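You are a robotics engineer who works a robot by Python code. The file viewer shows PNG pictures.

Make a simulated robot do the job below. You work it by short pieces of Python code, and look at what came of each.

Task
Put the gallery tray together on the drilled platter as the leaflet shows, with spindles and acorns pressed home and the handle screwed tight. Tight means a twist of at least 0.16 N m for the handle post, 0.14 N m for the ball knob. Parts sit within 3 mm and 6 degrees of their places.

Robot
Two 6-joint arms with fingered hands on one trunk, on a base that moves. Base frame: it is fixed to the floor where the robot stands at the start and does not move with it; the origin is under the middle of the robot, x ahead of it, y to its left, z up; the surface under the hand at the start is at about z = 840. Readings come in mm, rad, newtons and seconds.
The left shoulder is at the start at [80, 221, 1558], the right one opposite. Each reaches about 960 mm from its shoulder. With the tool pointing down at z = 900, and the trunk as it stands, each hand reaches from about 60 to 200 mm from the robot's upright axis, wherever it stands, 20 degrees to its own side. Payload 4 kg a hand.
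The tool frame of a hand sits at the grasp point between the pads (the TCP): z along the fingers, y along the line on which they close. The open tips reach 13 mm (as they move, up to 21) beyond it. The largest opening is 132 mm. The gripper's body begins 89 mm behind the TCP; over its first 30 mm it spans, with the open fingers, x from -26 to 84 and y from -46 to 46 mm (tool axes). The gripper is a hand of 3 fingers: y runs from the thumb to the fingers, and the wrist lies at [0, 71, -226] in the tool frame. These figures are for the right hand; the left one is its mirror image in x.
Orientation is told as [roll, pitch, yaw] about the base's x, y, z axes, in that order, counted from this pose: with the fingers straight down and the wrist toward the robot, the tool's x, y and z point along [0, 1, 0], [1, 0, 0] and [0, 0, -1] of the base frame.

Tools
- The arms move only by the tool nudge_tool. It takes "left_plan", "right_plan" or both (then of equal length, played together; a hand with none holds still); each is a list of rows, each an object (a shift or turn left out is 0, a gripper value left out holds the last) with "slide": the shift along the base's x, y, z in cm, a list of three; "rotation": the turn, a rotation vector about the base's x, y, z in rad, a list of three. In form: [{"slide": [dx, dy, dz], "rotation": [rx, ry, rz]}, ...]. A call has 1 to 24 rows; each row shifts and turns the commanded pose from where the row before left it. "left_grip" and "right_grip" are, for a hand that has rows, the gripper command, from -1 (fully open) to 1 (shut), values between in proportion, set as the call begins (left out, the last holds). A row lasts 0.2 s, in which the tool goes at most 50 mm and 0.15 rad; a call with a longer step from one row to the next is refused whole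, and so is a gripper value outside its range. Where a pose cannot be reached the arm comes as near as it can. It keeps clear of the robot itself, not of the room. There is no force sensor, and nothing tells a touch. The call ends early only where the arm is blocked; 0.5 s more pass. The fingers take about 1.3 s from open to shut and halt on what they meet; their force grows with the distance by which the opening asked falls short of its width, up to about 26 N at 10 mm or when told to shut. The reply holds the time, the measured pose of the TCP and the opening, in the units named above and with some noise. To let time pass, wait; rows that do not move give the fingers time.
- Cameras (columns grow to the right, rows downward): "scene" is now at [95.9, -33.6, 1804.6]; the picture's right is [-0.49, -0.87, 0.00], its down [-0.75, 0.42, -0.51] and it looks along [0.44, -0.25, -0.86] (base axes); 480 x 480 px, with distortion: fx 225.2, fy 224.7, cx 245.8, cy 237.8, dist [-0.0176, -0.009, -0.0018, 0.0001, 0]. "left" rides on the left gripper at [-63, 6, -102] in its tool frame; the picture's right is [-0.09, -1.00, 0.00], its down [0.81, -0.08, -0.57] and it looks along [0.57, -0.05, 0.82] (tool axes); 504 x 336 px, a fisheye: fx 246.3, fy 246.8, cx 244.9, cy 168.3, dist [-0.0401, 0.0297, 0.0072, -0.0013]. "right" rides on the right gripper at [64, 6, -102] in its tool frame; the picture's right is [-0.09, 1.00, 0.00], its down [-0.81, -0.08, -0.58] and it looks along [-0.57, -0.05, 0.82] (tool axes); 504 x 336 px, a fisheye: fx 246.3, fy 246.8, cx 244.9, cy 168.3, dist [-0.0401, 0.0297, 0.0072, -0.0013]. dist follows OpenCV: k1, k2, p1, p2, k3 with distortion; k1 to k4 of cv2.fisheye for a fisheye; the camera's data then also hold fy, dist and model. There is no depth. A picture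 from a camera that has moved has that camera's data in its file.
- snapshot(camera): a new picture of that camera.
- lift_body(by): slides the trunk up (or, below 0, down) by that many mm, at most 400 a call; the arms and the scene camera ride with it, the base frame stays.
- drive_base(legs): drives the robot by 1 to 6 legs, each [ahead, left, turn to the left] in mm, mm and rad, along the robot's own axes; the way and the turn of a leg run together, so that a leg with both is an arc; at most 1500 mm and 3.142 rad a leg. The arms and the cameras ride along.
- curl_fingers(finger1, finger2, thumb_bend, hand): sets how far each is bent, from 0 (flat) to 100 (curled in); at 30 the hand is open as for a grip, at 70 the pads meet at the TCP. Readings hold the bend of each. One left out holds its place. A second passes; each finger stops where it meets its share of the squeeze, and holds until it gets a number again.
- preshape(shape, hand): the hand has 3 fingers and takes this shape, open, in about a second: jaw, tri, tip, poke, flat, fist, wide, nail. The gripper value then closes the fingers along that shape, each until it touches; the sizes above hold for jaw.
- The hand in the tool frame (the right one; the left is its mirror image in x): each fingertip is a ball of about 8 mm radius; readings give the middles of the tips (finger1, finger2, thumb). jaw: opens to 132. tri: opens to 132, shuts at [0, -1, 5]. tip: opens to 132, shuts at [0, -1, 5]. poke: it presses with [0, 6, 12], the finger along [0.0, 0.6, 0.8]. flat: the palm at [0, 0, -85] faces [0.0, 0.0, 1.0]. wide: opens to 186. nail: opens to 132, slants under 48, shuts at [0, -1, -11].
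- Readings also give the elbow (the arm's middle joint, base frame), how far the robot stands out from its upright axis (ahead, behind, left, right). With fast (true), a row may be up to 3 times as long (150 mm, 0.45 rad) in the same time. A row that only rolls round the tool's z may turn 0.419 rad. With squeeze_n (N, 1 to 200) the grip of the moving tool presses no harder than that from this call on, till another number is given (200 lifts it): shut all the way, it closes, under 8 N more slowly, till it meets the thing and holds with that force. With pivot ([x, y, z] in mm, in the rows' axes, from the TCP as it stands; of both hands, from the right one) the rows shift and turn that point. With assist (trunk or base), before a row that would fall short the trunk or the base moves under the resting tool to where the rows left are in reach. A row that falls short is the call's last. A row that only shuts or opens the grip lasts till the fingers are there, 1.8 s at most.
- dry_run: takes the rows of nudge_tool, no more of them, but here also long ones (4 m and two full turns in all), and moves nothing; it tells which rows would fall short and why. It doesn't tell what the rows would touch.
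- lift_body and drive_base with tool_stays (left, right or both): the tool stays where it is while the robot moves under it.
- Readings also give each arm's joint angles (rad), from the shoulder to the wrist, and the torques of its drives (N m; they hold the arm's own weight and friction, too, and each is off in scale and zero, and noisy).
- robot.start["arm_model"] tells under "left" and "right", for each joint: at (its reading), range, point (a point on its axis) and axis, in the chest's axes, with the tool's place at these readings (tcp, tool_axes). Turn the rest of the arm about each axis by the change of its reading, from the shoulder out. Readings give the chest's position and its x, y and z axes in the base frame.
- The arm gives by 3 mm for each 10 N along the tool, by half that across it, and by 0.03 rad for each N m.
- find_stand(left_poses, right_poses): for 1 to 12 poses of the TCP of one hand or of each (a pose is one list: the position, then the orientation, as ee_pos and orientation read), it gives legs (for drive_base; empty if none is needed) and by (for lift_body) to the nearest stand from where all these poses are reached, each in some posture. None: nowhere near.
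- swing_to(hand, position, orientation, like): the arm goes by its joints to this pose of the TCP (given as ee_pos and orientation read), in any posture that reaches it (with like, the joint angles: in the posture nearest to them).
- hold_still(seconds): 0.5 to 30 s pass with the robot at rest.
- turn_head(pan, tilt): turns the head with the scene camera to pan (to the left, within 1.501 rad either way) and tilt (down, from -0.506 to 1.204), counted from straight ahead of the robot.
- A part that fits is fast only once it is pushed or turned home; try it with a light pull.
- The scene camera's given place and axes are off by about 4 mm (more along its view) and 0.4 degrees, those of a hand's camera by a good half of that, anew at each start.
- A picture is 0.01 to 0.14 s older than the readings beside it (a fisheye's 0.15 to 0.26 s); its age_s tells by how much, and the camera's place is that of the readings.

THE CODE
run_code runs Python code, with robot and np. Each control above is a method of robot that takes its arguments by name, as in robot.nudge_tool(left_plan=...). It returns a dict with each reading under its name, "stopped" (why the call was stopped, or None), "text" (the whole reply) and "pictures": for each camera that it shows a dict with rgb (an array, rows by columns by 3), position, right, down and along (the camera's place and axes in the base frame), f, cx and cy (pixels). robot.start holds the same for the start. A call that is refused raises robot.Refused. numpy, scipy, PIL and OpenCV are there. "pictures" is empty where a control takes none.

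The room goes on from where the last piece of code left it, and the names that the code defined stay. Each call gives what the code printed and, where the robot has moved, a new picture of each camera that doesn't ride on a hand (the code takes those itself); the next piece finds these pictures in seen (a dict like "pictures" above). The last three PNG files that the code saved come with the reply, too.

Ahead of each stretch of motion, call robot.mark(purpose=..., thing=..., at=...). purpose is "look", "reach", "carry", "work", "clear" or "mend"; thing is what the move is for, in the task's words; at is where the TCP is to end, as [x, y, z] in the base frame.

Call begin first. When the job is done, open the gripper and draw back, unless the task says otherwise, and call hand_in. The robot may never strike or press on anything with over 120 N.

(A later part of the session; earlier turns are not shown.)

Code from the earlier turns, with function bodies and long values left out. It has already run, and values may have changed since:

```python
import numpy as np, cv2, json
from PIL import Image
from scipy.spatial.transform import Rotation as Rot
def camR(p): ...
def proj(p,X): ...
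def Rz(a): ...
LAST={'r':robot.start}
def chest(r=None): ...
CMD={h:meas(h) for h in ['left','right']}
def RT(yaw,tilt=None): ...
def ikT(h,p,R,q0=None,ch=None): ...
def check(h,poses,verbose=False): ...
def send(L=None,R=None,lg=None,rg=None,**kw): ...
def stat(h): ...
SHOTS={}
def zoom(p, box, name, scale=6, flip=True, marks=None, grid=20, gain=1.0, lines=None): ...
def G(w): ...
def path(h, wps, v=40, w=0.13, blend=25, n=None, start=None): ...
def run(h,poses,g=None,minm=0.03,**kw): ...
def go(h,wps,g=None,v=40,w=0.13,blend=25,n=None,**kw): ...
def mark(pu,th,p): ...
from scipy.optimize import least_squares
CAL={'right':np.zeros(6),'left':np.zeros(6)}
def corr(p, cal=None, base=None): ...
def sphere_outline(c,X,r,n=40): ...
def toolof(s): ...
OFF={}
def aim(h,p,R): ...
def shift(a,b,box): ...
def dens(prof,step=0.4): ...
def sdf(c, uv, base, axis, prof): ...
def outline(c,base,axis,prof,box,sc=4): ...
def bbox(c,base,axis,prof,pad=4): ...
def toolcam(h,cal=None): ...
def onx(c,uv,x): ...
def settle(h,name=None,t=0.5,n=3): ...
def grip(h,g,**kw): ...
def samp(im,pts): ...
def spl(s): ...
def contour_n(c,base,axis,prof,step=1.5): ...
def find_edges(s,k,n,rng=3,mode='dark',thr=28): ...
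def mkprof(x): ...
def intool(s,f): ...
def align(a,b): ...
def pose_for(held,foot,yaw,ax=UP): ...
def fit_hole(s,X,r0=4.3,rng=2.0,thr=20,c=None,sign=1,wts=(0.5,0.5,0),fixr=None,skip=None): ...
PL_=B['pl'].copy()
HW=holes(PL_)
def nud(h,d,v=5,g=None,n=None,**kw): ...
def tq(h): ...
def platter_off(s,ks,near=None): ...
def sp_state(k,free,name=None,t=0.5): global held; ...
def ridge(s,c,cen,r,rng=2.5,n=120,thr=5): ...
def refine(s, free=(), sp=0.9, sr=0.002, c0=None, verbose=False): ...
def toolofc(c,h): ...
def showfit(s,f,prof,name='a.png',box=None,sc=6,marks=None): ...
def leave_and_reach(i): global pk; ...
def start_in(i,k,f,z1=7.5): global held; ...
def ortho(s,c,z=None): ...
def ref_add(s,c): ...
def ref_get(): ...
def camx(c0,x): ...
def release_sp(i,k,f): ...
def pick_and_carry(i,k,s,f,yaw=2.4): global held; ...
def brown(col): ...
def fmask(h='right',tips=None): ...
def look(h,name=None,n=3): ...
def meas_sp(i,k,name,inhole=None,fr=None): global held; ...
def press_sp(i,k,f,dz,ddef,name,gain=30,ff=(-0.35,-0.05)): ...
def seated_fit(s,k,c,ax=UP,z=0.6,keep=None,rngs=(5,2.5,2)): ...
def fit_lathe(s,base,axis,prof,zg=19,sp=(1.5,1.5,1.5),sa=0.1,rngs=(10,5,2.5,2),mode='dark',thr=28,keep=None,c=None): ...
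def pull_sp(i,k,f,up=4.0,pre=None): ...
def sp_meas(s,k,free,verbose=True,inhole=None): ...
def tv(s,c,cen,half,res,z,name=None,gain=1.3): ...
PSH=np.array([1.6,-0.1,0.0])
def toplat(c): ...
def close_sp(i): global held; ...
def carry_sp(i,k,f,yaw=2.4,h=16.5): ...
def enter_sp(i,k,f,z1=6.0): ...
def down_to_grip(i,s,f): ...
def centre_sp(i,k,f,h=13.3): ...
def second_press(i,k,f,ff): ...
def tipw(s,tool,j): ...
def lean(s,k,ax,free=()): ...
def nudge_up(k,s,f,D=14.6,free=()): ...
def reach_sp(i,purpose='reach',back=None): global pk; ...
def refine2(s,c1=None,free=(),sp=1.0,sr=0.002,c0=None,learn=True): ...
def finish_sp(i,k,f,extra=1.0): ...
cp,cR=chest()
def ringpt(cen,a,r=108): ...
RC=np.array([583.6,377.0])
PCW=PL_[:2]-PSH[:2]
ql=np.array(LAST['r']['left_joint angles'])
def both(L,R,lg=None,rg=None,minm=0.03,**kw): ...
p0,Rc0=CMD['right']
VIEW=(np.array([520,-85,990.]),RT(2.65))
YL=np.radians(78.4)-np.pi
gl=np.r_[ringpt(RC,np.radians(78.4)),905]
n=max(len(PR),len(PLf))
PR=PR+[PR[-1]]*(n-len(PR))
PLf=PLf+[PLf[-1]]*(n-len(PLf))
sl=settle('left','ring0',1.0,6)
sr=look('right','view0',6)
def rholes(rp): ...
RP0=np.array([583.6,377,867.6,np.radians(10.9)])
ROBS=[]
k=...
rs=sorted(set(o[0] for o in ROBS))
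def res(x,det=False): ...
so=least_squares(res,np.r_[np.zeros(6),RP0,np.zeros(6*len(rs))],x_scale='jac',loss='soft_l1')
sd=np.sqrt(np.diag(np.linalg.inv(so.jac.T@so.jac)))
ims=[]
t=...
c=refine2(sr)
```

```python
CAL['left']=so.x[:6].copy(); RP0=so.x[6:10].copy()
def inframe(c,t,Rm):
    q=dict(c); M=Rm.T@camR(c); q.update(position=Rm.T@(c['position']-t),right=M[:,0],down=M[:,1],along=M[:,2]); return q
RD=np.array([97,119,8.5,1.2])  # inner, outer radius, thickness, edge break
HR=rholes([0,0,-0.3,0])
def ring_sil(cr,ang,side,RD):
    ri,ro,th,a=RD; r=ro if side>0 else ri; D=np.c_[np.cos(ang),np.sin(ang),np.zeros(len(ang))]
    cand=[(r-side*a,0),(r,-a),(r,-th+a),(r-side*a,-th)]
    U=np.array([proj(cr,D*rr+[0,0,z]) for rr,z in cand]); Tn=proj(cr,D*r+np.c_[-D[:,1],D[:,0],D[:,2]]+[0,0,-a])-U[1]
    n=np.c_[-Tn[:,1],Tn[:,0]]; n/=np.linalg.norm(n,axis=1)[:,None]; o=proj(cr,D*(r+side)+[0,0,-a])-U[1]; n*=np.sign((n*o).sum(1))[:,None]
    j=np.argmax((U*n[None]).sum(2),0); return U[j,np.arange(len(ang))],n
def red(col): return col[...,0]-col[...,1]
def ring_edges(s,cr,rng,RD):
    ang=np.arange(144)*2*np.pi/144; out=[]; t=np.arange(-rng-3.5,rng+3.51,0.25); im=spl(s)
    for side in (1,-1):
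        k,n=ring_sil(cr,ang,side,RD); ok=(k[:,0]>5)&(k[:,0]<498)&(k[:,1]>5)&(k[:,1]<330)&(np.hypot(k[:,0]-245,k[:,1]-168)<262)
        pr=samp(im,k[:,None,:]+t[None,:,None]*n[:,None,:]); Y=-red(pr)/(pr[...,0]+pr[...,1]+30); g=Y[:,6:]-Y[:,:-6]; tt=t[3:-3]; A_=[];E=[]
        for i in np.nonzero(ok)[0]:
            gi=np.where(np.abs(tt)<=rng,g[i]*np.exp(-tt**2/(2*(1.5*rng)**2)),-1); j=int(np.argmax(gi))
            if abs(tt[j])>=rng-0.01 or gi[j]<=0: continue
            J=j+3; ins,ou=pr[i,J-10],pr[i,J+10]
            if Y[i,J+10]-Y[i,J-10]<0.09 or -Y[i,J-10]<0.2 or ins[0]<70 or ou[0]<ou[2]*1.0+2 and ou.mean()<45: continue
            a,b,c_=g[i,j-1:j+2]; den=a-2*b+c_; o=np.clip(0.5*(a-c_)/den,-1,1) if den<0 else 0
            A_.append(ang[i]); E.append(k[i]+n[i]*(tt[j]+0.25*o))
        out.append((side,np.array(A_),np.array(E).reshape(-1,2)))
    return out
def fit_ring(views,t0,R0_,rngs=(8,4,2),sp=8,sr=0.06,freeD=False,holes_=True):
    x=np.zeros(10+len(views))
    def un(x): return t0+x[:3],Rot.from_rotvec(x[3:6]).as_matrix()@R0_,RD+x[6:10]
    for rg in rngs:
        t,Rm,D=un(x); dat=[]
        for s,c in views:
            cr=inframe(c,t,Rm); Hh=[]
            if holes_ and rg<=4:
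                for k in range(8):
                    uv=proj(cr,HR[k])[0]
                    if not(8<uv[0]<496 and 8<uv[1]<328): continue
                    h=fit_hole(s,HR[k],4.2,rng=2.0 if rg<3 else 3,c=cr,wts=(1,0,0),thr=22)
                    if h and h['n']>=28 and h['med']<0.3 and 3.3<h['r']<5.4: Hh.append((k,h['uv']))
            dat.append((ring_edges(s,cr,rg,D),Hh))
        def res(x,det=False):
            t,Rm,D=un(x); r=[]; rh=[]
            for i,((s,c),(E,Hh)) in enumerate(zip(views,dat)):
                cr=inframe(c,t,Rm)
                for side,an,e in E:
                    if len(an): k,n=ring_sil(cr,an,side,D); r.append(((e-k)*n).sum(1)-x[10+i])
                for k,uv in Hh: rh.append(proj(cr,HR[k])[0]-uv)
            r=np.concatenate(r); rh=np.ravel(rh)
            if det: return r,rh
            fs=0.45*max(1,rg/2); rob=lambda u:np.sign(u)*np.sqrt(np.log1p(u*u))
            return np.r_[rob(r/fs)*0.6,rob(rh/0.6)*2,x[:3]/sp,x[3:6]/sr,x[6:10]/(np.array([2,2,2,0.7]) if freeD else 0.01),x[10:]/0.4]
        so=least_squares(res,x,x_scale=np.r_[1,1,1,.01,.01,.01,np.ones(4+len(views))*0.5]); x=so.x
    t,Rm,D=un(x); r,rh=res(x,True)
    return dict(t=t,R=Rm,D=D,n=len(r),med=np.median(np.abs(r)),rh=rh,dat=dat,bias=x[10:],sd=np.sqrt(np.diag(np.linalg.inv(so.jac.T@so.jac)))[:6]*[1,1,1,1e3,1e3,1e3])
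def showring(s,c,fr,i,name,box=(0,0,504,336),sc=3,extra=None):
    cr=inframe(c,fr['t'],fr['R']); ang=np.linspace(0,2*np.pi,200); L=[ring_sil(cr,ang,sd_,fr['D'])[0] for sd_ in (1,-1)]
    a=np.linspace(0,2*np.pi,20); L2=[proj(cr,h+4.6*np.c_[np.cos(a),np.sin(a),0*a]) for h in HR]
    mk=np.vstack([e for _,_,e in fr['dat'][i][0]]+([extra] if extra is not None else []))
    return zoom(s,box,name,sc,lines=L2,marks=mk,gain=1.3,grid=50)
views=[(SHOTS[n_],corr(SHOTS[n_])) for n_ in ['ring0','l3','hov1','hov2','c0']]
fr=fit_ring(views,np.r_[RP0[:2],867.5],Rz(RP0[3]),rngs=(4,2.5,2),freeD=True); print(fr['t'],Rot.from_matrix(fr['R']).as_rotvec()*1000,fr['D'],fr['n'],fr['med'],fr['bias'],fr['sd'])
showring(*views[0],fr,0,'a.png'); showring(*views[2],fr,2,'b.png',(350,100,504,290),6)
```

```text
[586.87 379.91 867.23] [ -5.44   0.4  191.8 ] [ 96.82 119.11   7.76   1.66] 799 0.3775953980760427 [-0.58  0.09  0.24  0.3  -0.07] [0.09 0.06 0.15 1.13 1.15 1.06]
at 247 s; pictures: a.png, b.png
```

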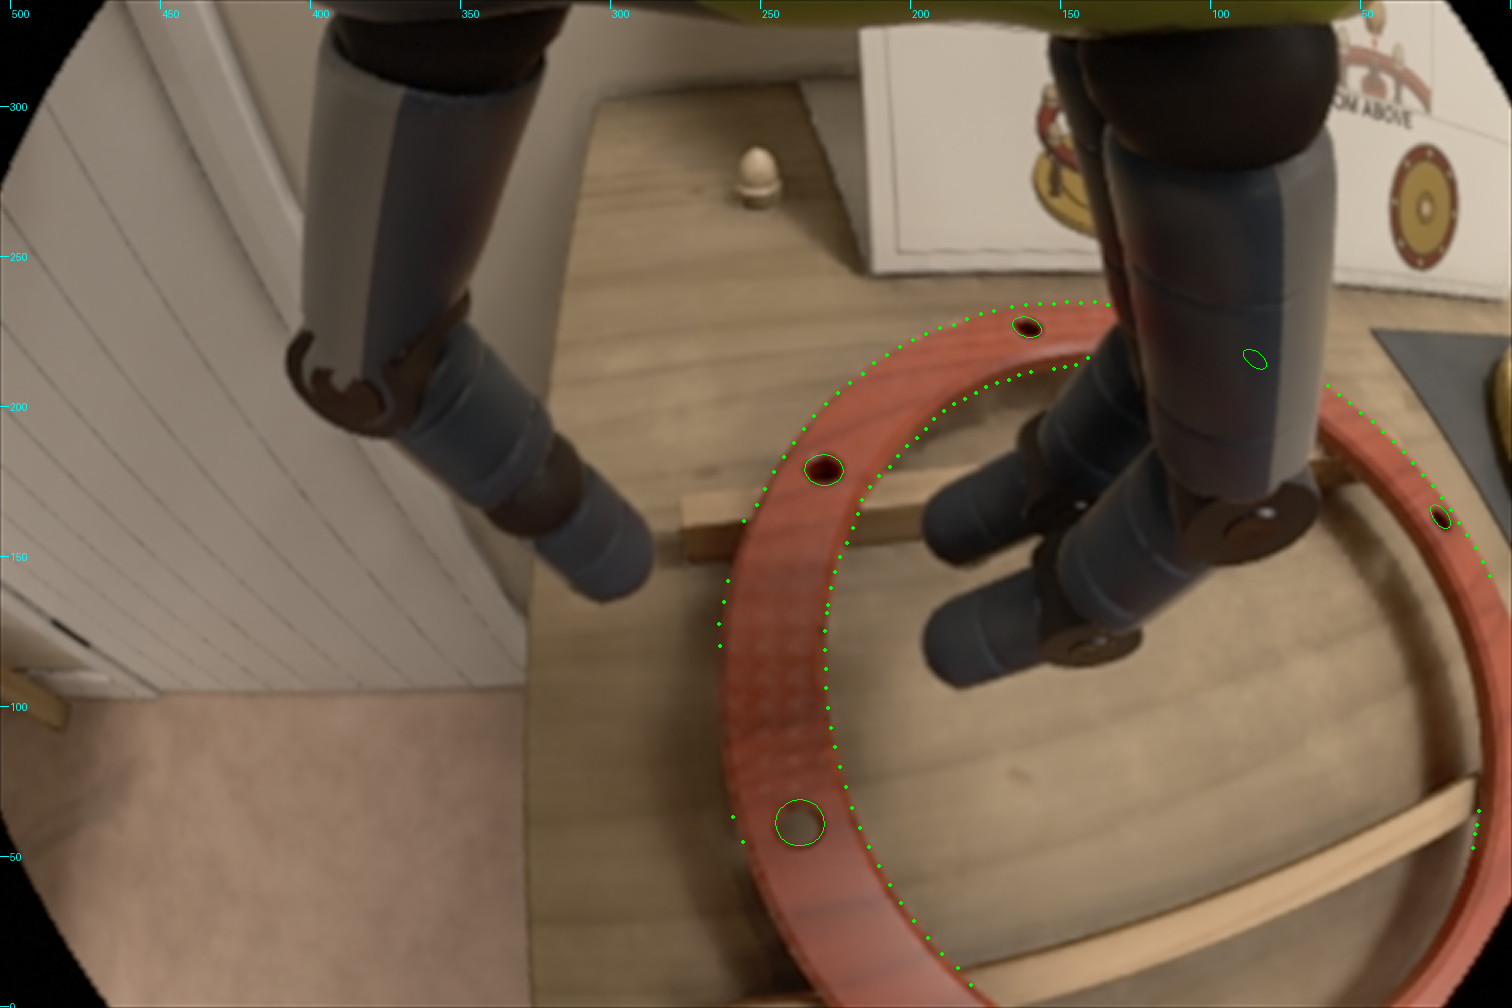

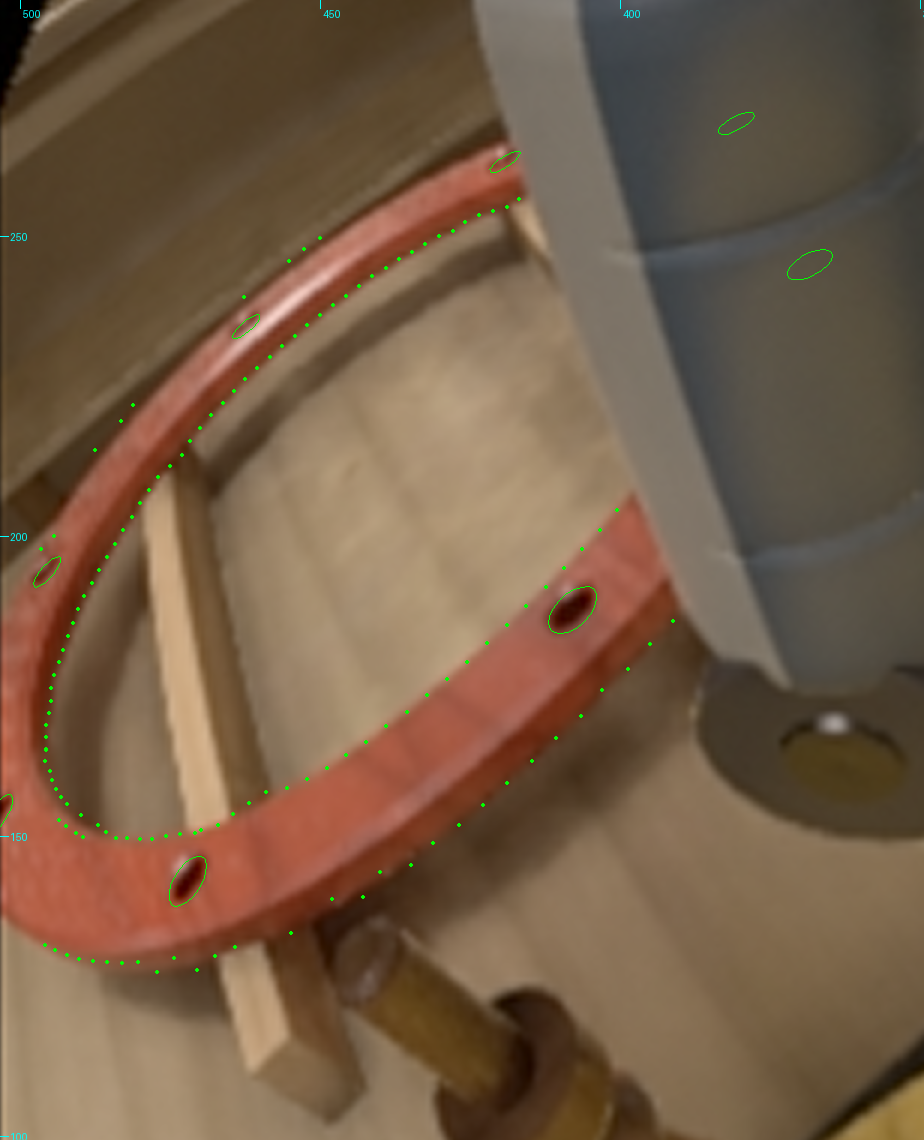

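```python
RD=np.array([96.9,119.1,7.8,1.6]); RING=dict(t=fr['t'].copy(),R=Rz(0.1918))
al=0.1918+np.radians(67.5); ur=np.array([np.cos(al),np.sin(al),0]); ut=np.array([-ur[1],ur[0],0])
RG=RT(al-np.pi,ut*0.05); print(RG[:,1])
pg=RING['t']+ur*107.1+[0,0,0.3]
sl=look('left'); print(OFF['left'])
mark('reach','ring',pg)
go('left',[aim('left',pg+[0,0,15],RG),aim('left',pg+[0,0,0.5],RG)],v=12,blend=4)
def ring_in_tool(s,h='left',init=None,rngs=(6,3,2)):
    tc=toolcam(h); p,R=s['tool']; t0,R0_=init or (R.T@(RING['t']-p),R.T@RING['R'])
    return fit_ring([(s,tc)],t0,R0_,rngs=rngs),tc
def tips_in_ring(s,g): return (s['tips']-g['t'])@g['R']
sl=settle('left','ring1',0.5,6); g,tc=ring_in_tool(sl); tr=tips_in_ring(sl,g)
print(sl['tool'][0]-pg,g['n'],g['med'],g['rh'],g['sd']); print(np.c_[np.hypot(tr[:,0],tr[:,1]),np.degrees(np.arctan2(tr[:,1],tr[:,0])),tr[:,2]])
print('TCP in ring',(-g['t'])@g['R'],'tilt',(sl['tool'][1]@g['R'])[:,2]*1000)
showring(sl,tc,g,0,'a.png')
```

```text
[-0.2  -0.98  0.05]
(array([-0.97,  1.81,  0.09]), array([ 0.  ,  0.  , -0.01]))
[-0.41 -1.34  0.71] 81 0.1840118535322649 [ 0.01 -0.18 -0.39 -0.3   0.11 -0.  ] [0.23 0.07 0.51 1.86 4.52 1.43]
[[ 76.49  76.62  -0.85]
 [ 77.09  58.11  -1.51]
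 [137.29  67.71  -2.83]]
TCP in ring [40.65 98.05  2.82] tilt [ -7.04   3.25 999.97]
at 249 s; pictures: scene, a.png
```

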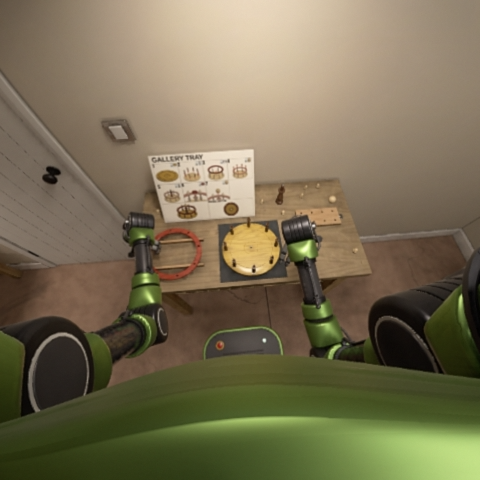

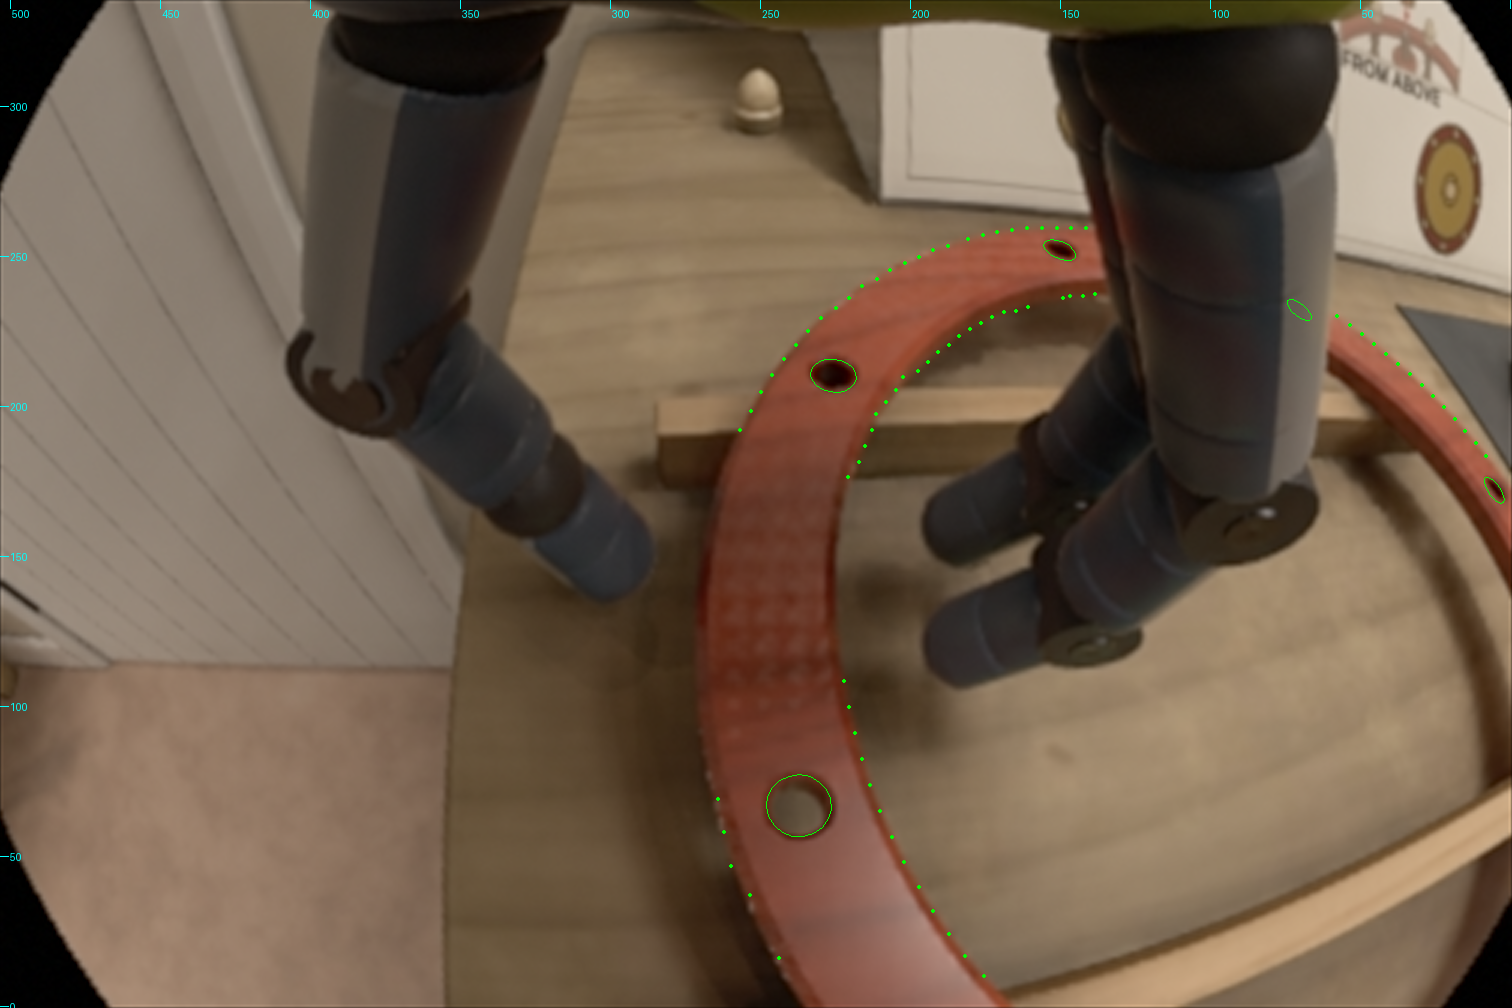

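```python
nud('left',ur*0.6+[0,0,-2.2],n=1)
grip('left',1.0)
sl=settle('left','ring2',0.5,6); g,tc=ring_in_tool(sl); 
def rep(sl,g):
    tr=tips_in_ring(sl,g); n=(sl['tool'][1]@g['R'])[:,2]
    print('t',LAST['r']['time'],'w',sl['w'],'fit',g['n'],round(g['med'],2),'tips r,z',np.hypot(tr[:,0],tr[:,1]),tr[:,2],'TCP in ring',(-g['t'])@g['R'],'normal',(n[:2]*1000).round(0),'normal in tool',(g['R'][:2,2]*1000).round(0))
rep(sl,g)
mark('carry','ring',[623,151,925])
nud('left',[0,0,14],v=5)
sl=settle('left','ring3',0.5,6); g,tc=ring_in_tool(sl,init=(g['t'],g['R']),rngs=(10,6,3,2)); rep(sl,g)
showring(sl,tc,g,0,'a.png')
```

```text
t 251.2 w 20.9 fit 72 0.22 tips r,z [ 92.67  92.51 125.18] [-4.44 -3.71 -3.01] TCP in ring [ 39.5  100.56   0.24] normal [-10.   3.] normal in tool [-12.  55.]
t 253.1 w 21.2 fit 77 0.27 tips r,z [ 92.84  92.59 125.76] [-5.98 -6.02 -6.45] TCP in ring [ 41.15 100.64  -2.16] normal [-15. -63.] normal in tool [ -2. 115.]
at 253 s; pictures: scene, a.png
```

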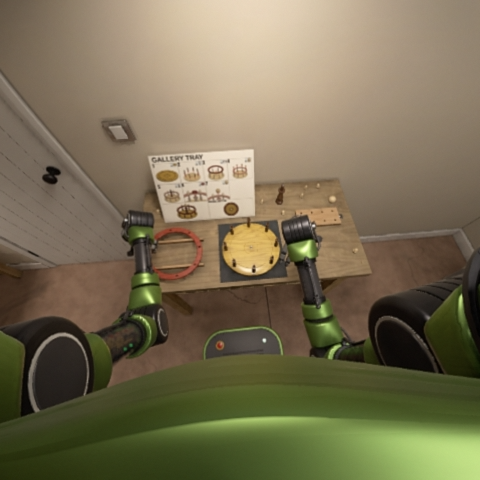

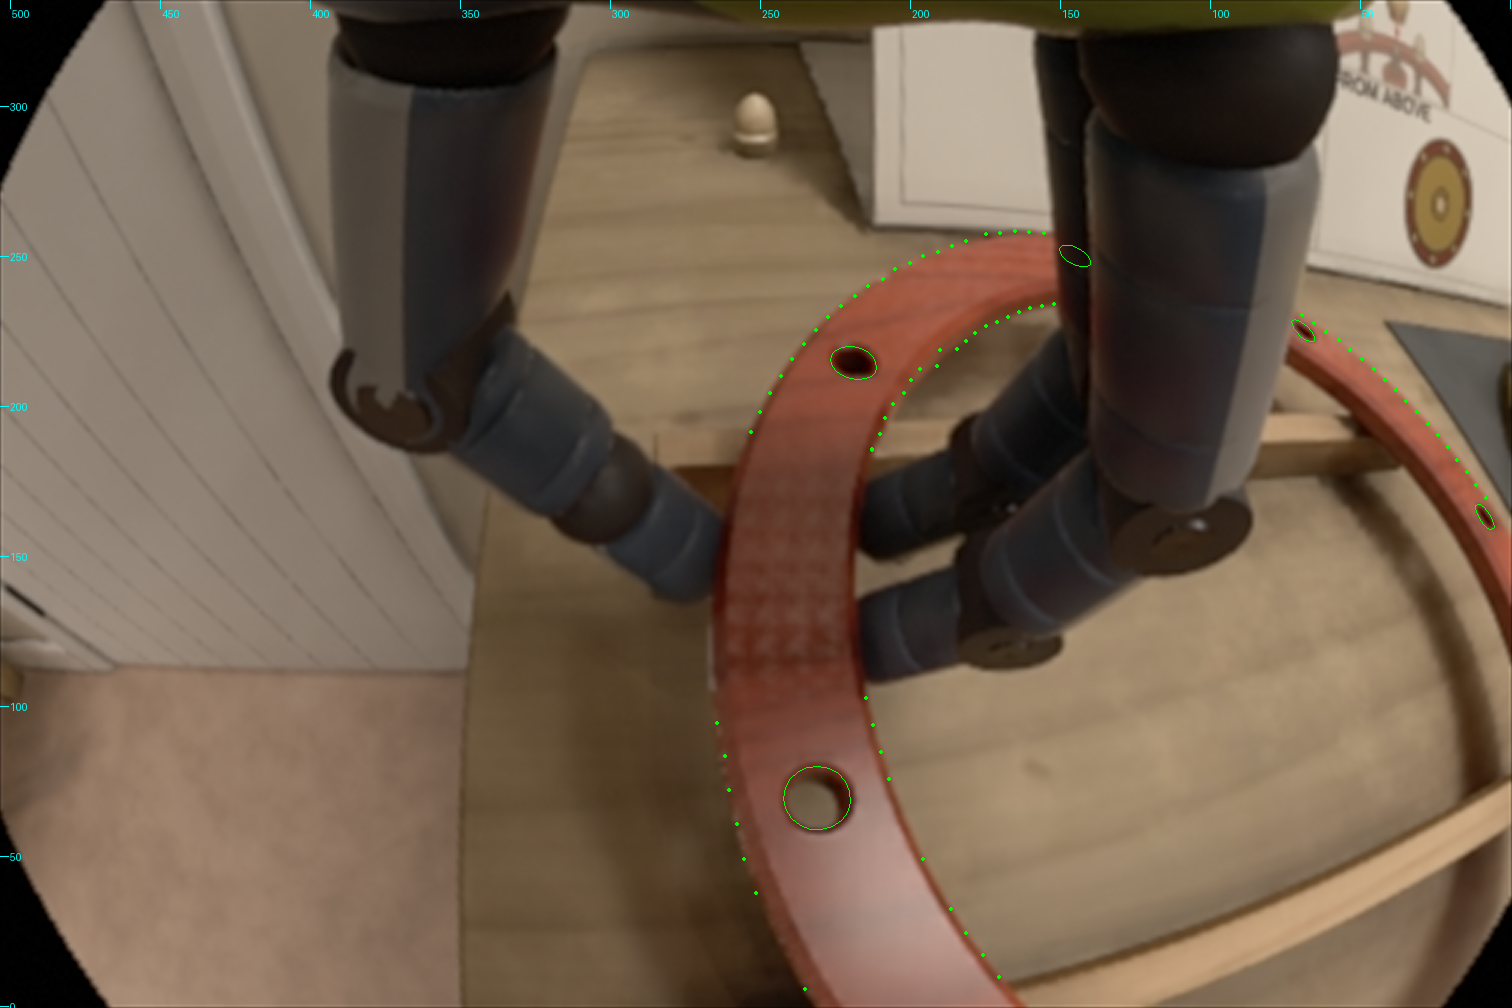

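```python
p0,Rc0=CMD['left']
go('left',[(p0+[0,0,2],Rot.from_rotvec(ut*0.08).as_matrix()@Rc0)],w=0.03)
sl=settle('left','ring4',0.5,6); g,tc=ring_in_tool(sl,init=(g['t'],g['R']),rngs=(10,6,3,2)); rep(sl,g)
p,R=sl['tool']; print('centre',p+R@g['t'],'far side',p+R@(g['t']+g['R']@rholes([0,0,0,np.radians(67.5)])[4]))
sl=settle('left','ring5',1.0,6); g,tc=ring_in_tool(sl,init=(g['t'],g['R']),rngs=(6,3,2)); rep(sl,g)
showring(sl,tc,g,0,'a.png')
sr=look('right'); zoom(sr,(260,230,400,330),'b.png',8,gain=1.2)
```

```text
t 255.1 w 20.3 fit 81 0.3 tips r,z [ 92.26  92.62 125.28] [-6.09 -6.44 -7.63] TCP in ring [ 41.59 100.35  -2.54] normal [10. 25.] normal in tool [  8. 106.]
centre [584.06 378.49 887.21] far side [560.31 273.18 890.14]
t 256.1 w 20.3 fit 81 0.28 tips r,z [ 92.22  92.62 125.26] [-6.01 -6.39 -7.57] TCP in ring [ 41.74 100.26  -2.48] normal [ 9. 26.] normal in tool [  7. 106.]
at 256 s; pictures: scene, a.png, b.png
```

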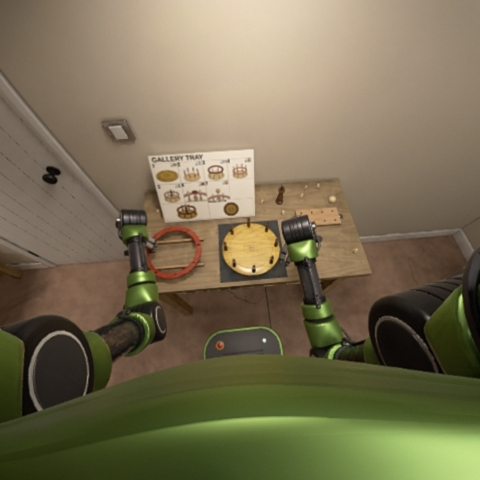

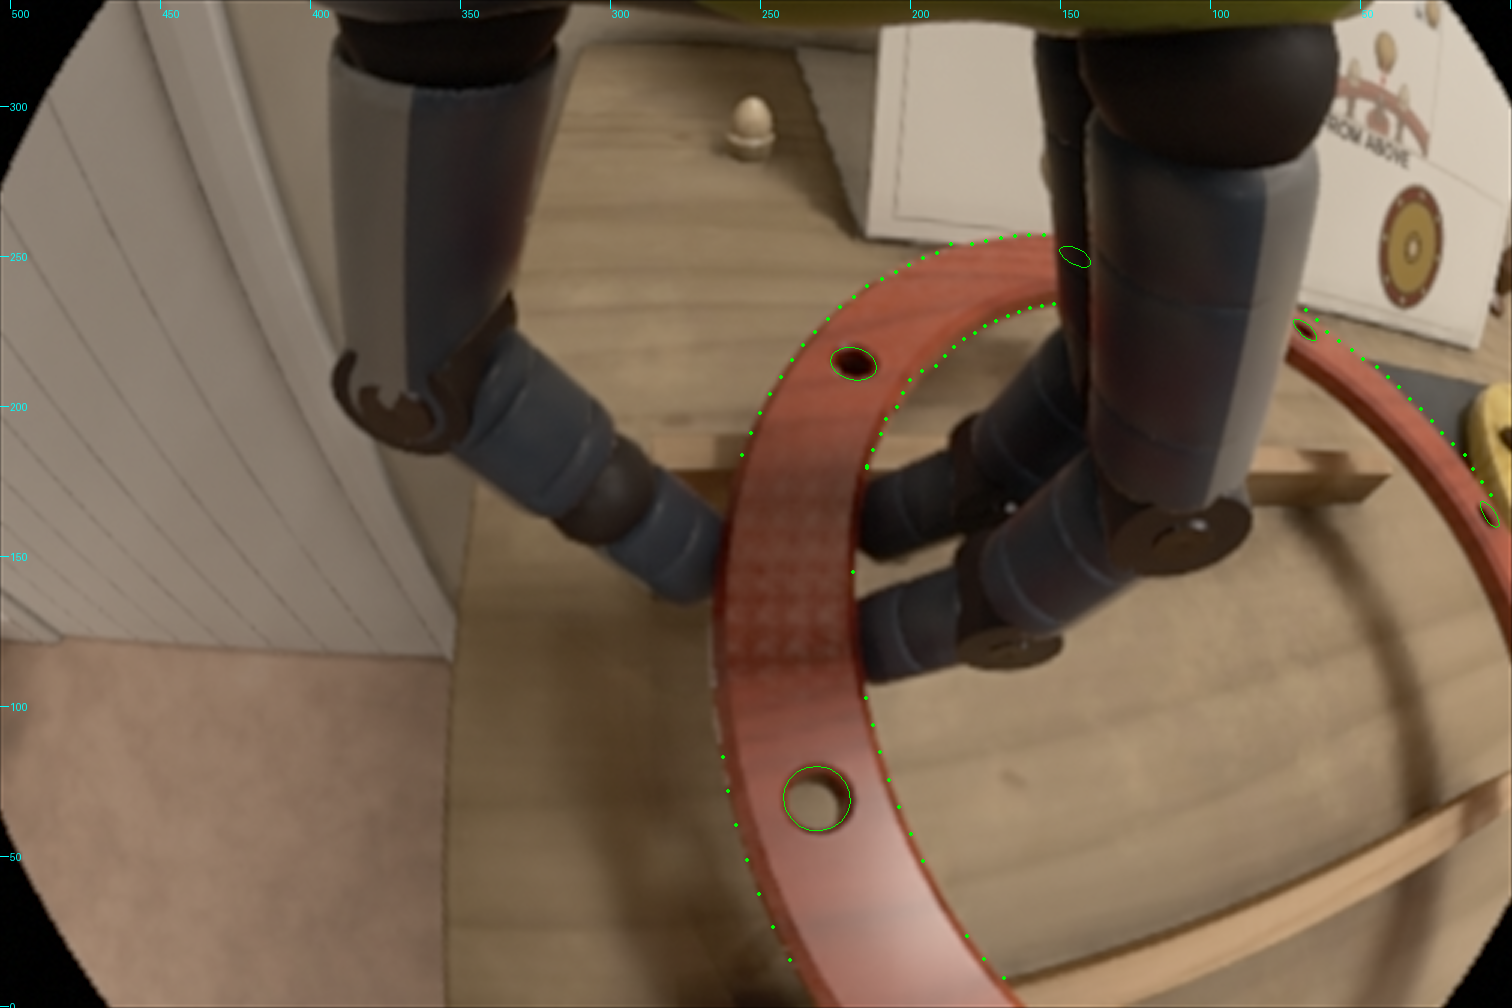

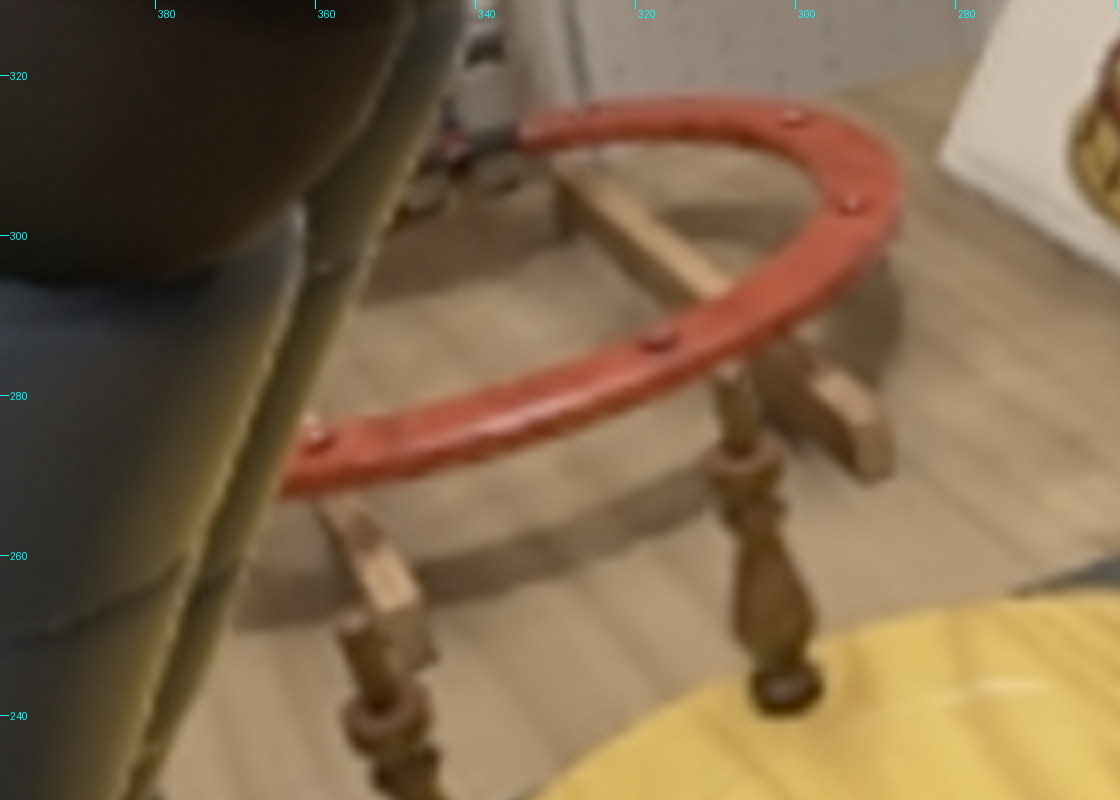

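```python
RH=(g['t'].copy(),g['R'].copy())      # ring in the left tool frame
def tool_for_ring(t,Rm): 
    R=Rm@RH[1].T; return np.array(t,float)-R@RH[0],R
ZT=PL_[2]+0.6+73.3; ZS=PL_[2]+0.6+55.5; print(ZT,ZS)
cenW=np.r_[PL_[:2]-PSH[:2]+[0.2,0.9],0]; yawW=PL_[4]-PSH[2]
pw,Rw=sl['tool']; rc=pw+Rw@RH[0]
w1=aim('left',*tool_for_ring([rc[0],rc[1]-10,962],Rz(0.18)))
w2=aim('left',*tool_for_ring(cenW+[0,8,962],Rz(yawW)))
w3=aim('left',*tool_for_ring(cenW+[0,0,ZT+7.8+7],Rz(yawW)))
Pp=path('left',[w1,w2,w3],v=30,blend=14); print(len(Pp),check('left',Pp))
print(np.array([(p+R@RH[0]) for p,R in Pp]).T)
mark('carry','ring',w3[0]); run('left',Pp)
sl=settle('left','rh0',1.0,6); sr=look('right','rv0',6); stat('left')
zoom(sl,(0,0,504,336),'a.png',3,grid=50,gain=1.3); zoom(sr,(100,90,420,336),'b.png',4,grid=50,gain=1.1)
```

```text
933.746022619647 915.946022619647
16 (np.float64(0.221), np.float64(0.0), array([-0.5 ,  0.35,  0.  ,  1.38, -0.6 , -1.76, -1.56]))
[[585.65 585.65 585.65 585.64 585.35 585.12 584.9  584.68 584.48 584.29 584.1  583.93 583.77 583.61 583.57 583.57]
 [376.99 374.7  371.09 359.6  330.34 301.02 271.74 242.5  213.28 184.09 154.93 125.81  96.71  69.11  54.09  51.04]
 [892.86 909.93 936.96 961.24 962.02 962.02 962.02 962.01 962.01 962.01 962.01 962.01 962.01 961.76 953.68 948.55]]
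left t 261.4 pos [625.48 151.52 946.  ] err [ 0.28  0.17 -0.07] [0. 3. 2.] w 20.4 q [-0.5   0.34  0.    1.4  -0.6  -1.77 -1.56] chest 1500.5
at 261 s; pictures: scene, a.png, b.png
```

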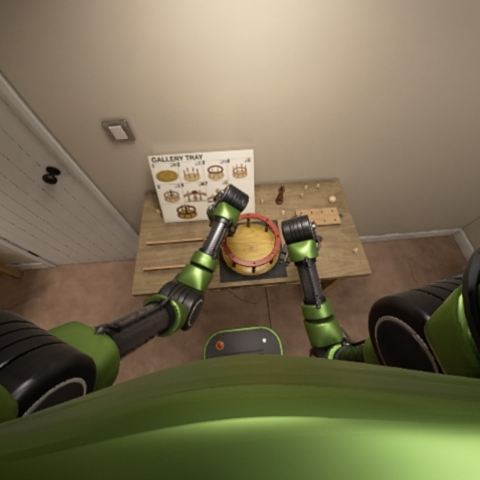

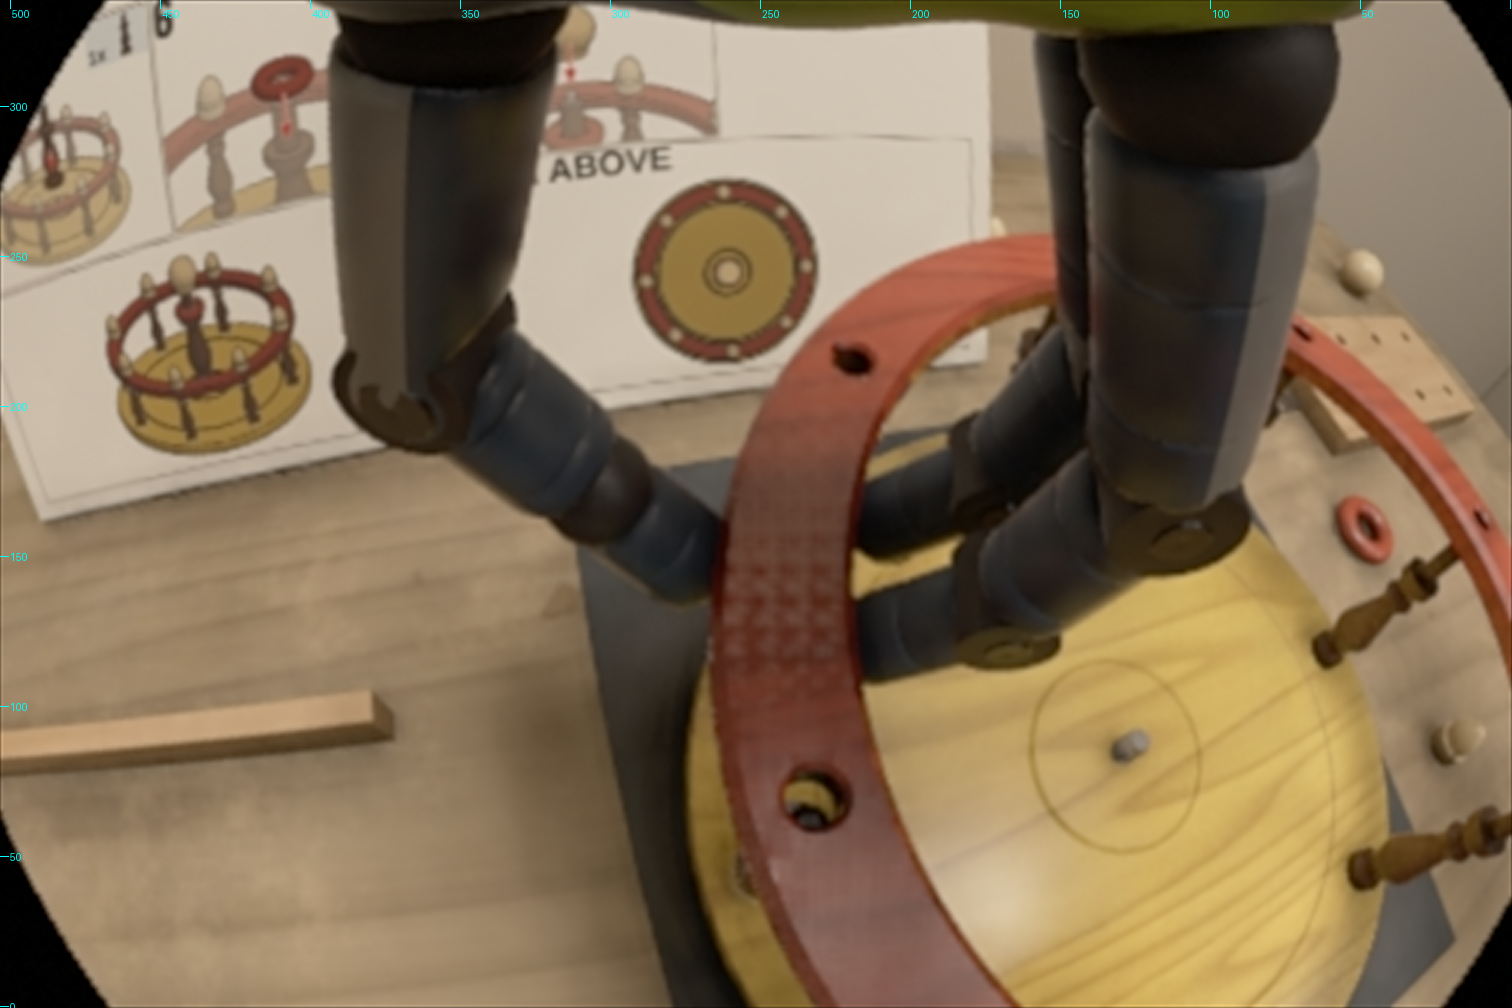

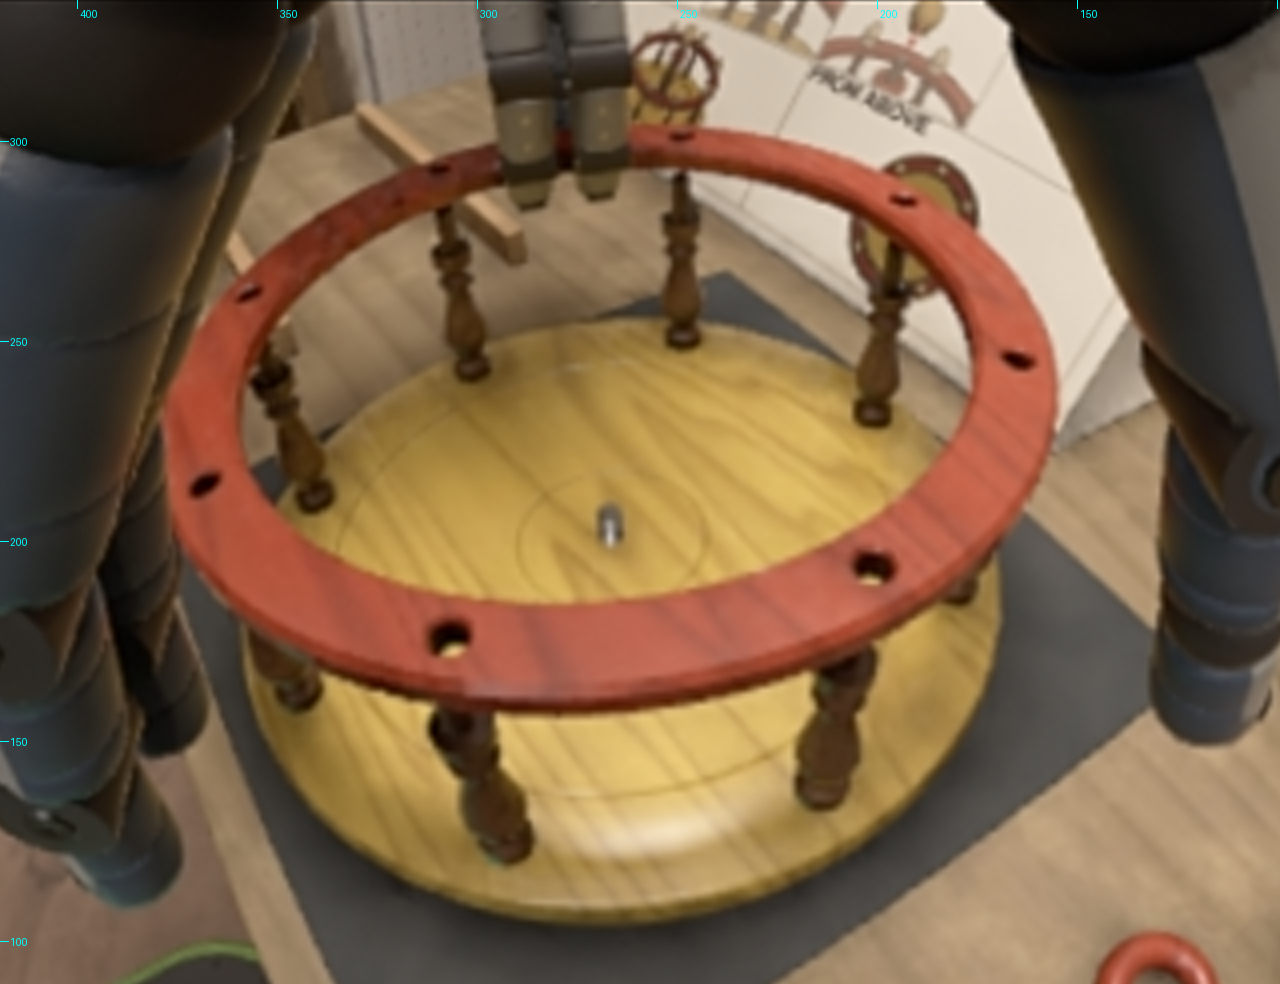

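```python
LEAN=np.array([(14,14),(3,12),(2,13),(-1,-2),(-18,14),(-10,24),(14,26),(13,-11)])/1000.
TOPS=HW+np.c_[LEAN*73+[0.15,0.05],np.full(8,73.9)]
v0=SHOTS['view0']; cv0=refine2(v0)
def ring_state(sl,sr,init=None,show=True):
    sh=[shift(v0,sr,b) for b in [(20,10,140,120),(190,10,300,60)]]
    cr_=refine2(sr,learn=False); cl=refine2(sl,learn=False,sp=1.5,sr=0.004)
    p,R=toolofc(cl,'left'); t0,R0_=init or (p+R@RH[0],R@RH[1])
    out={}
    for nm,vs in (('right',[(sr,cr_)]),('left',[(sl,cl)]),('both',[(sr,cr_),(sl,cl)])):
        q=fit_ring(vs,t0,R0_,rngs=(6,3,2) if nm=='right' else (3,2)); out[nm]=q
        if nm=='right': t0,R0_=q['t'],q['R']
        print(nm,q['t']-PL_[:3],(Rot.from_matrix(q['R']).as_rotvec()*1000).round(1),q['n'],round(q['med'],2),len(q['rh'])//2,np.abs(q['rh']).max().round(2) if len(q['rh']) else '')
    q=out['both']; U=q['t']+rholes([0,0,-7.8,0])@q['R'].T; E=U-TOPS
    print('static shift',sh,cr_['info'][:4],cl['info'][:4]); print('hole - tenon'); print(E.T); print('worst',np.hypot(E[:,0],E[:,1]).max())
    q.update(E=E,tool=(p,R),cr=cr_,cl=cl,out=out)
    if show: showring(sr,cr_,q,0,'a.png',(140,100,400,320),5); showring(sl,cl,q,1,'b.png')
    return q
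q=ring_state(sl,sr)
```

```text
right [ 2.65  1.13 86.31] [ 15.1 -14.9   6.9] 254 0.23 5 0.54
left [ 2.75  1.16 85.73] [  9.7 -20.3   9. ] 99 0.31 3 1.1
both [ 2.58  1.28 86.21] [ 14.5 -16.4   7.6] 353 0.26 8 0.78
static shift [array([0.24, 0.41], dtype=float32), array([0.49, 0.54], dtype=float32)] (array([-0.45,  0.25, -0.34]), array([-0.3,  0.6,  0.4]), 67826, 0.72) (array([-1.02,  0.72,  0.23]), array([ 1.7,  1.6, -2.9]), 53980, 0.89)
hole - tenon
[[ 1.59  1.7   1.46  1.92  3.81  3.92  2.48  2.32]
 [ 1.25  1.16  0.46  0.88 -0.6  -1.1  -0.61  2.76]
 [ 6.29  6.87  6.07  4.36  2.74  2.16  2.96  4.67]]
worst 4.068485140307688
at 261 s; pictures: a.png, b.png
```

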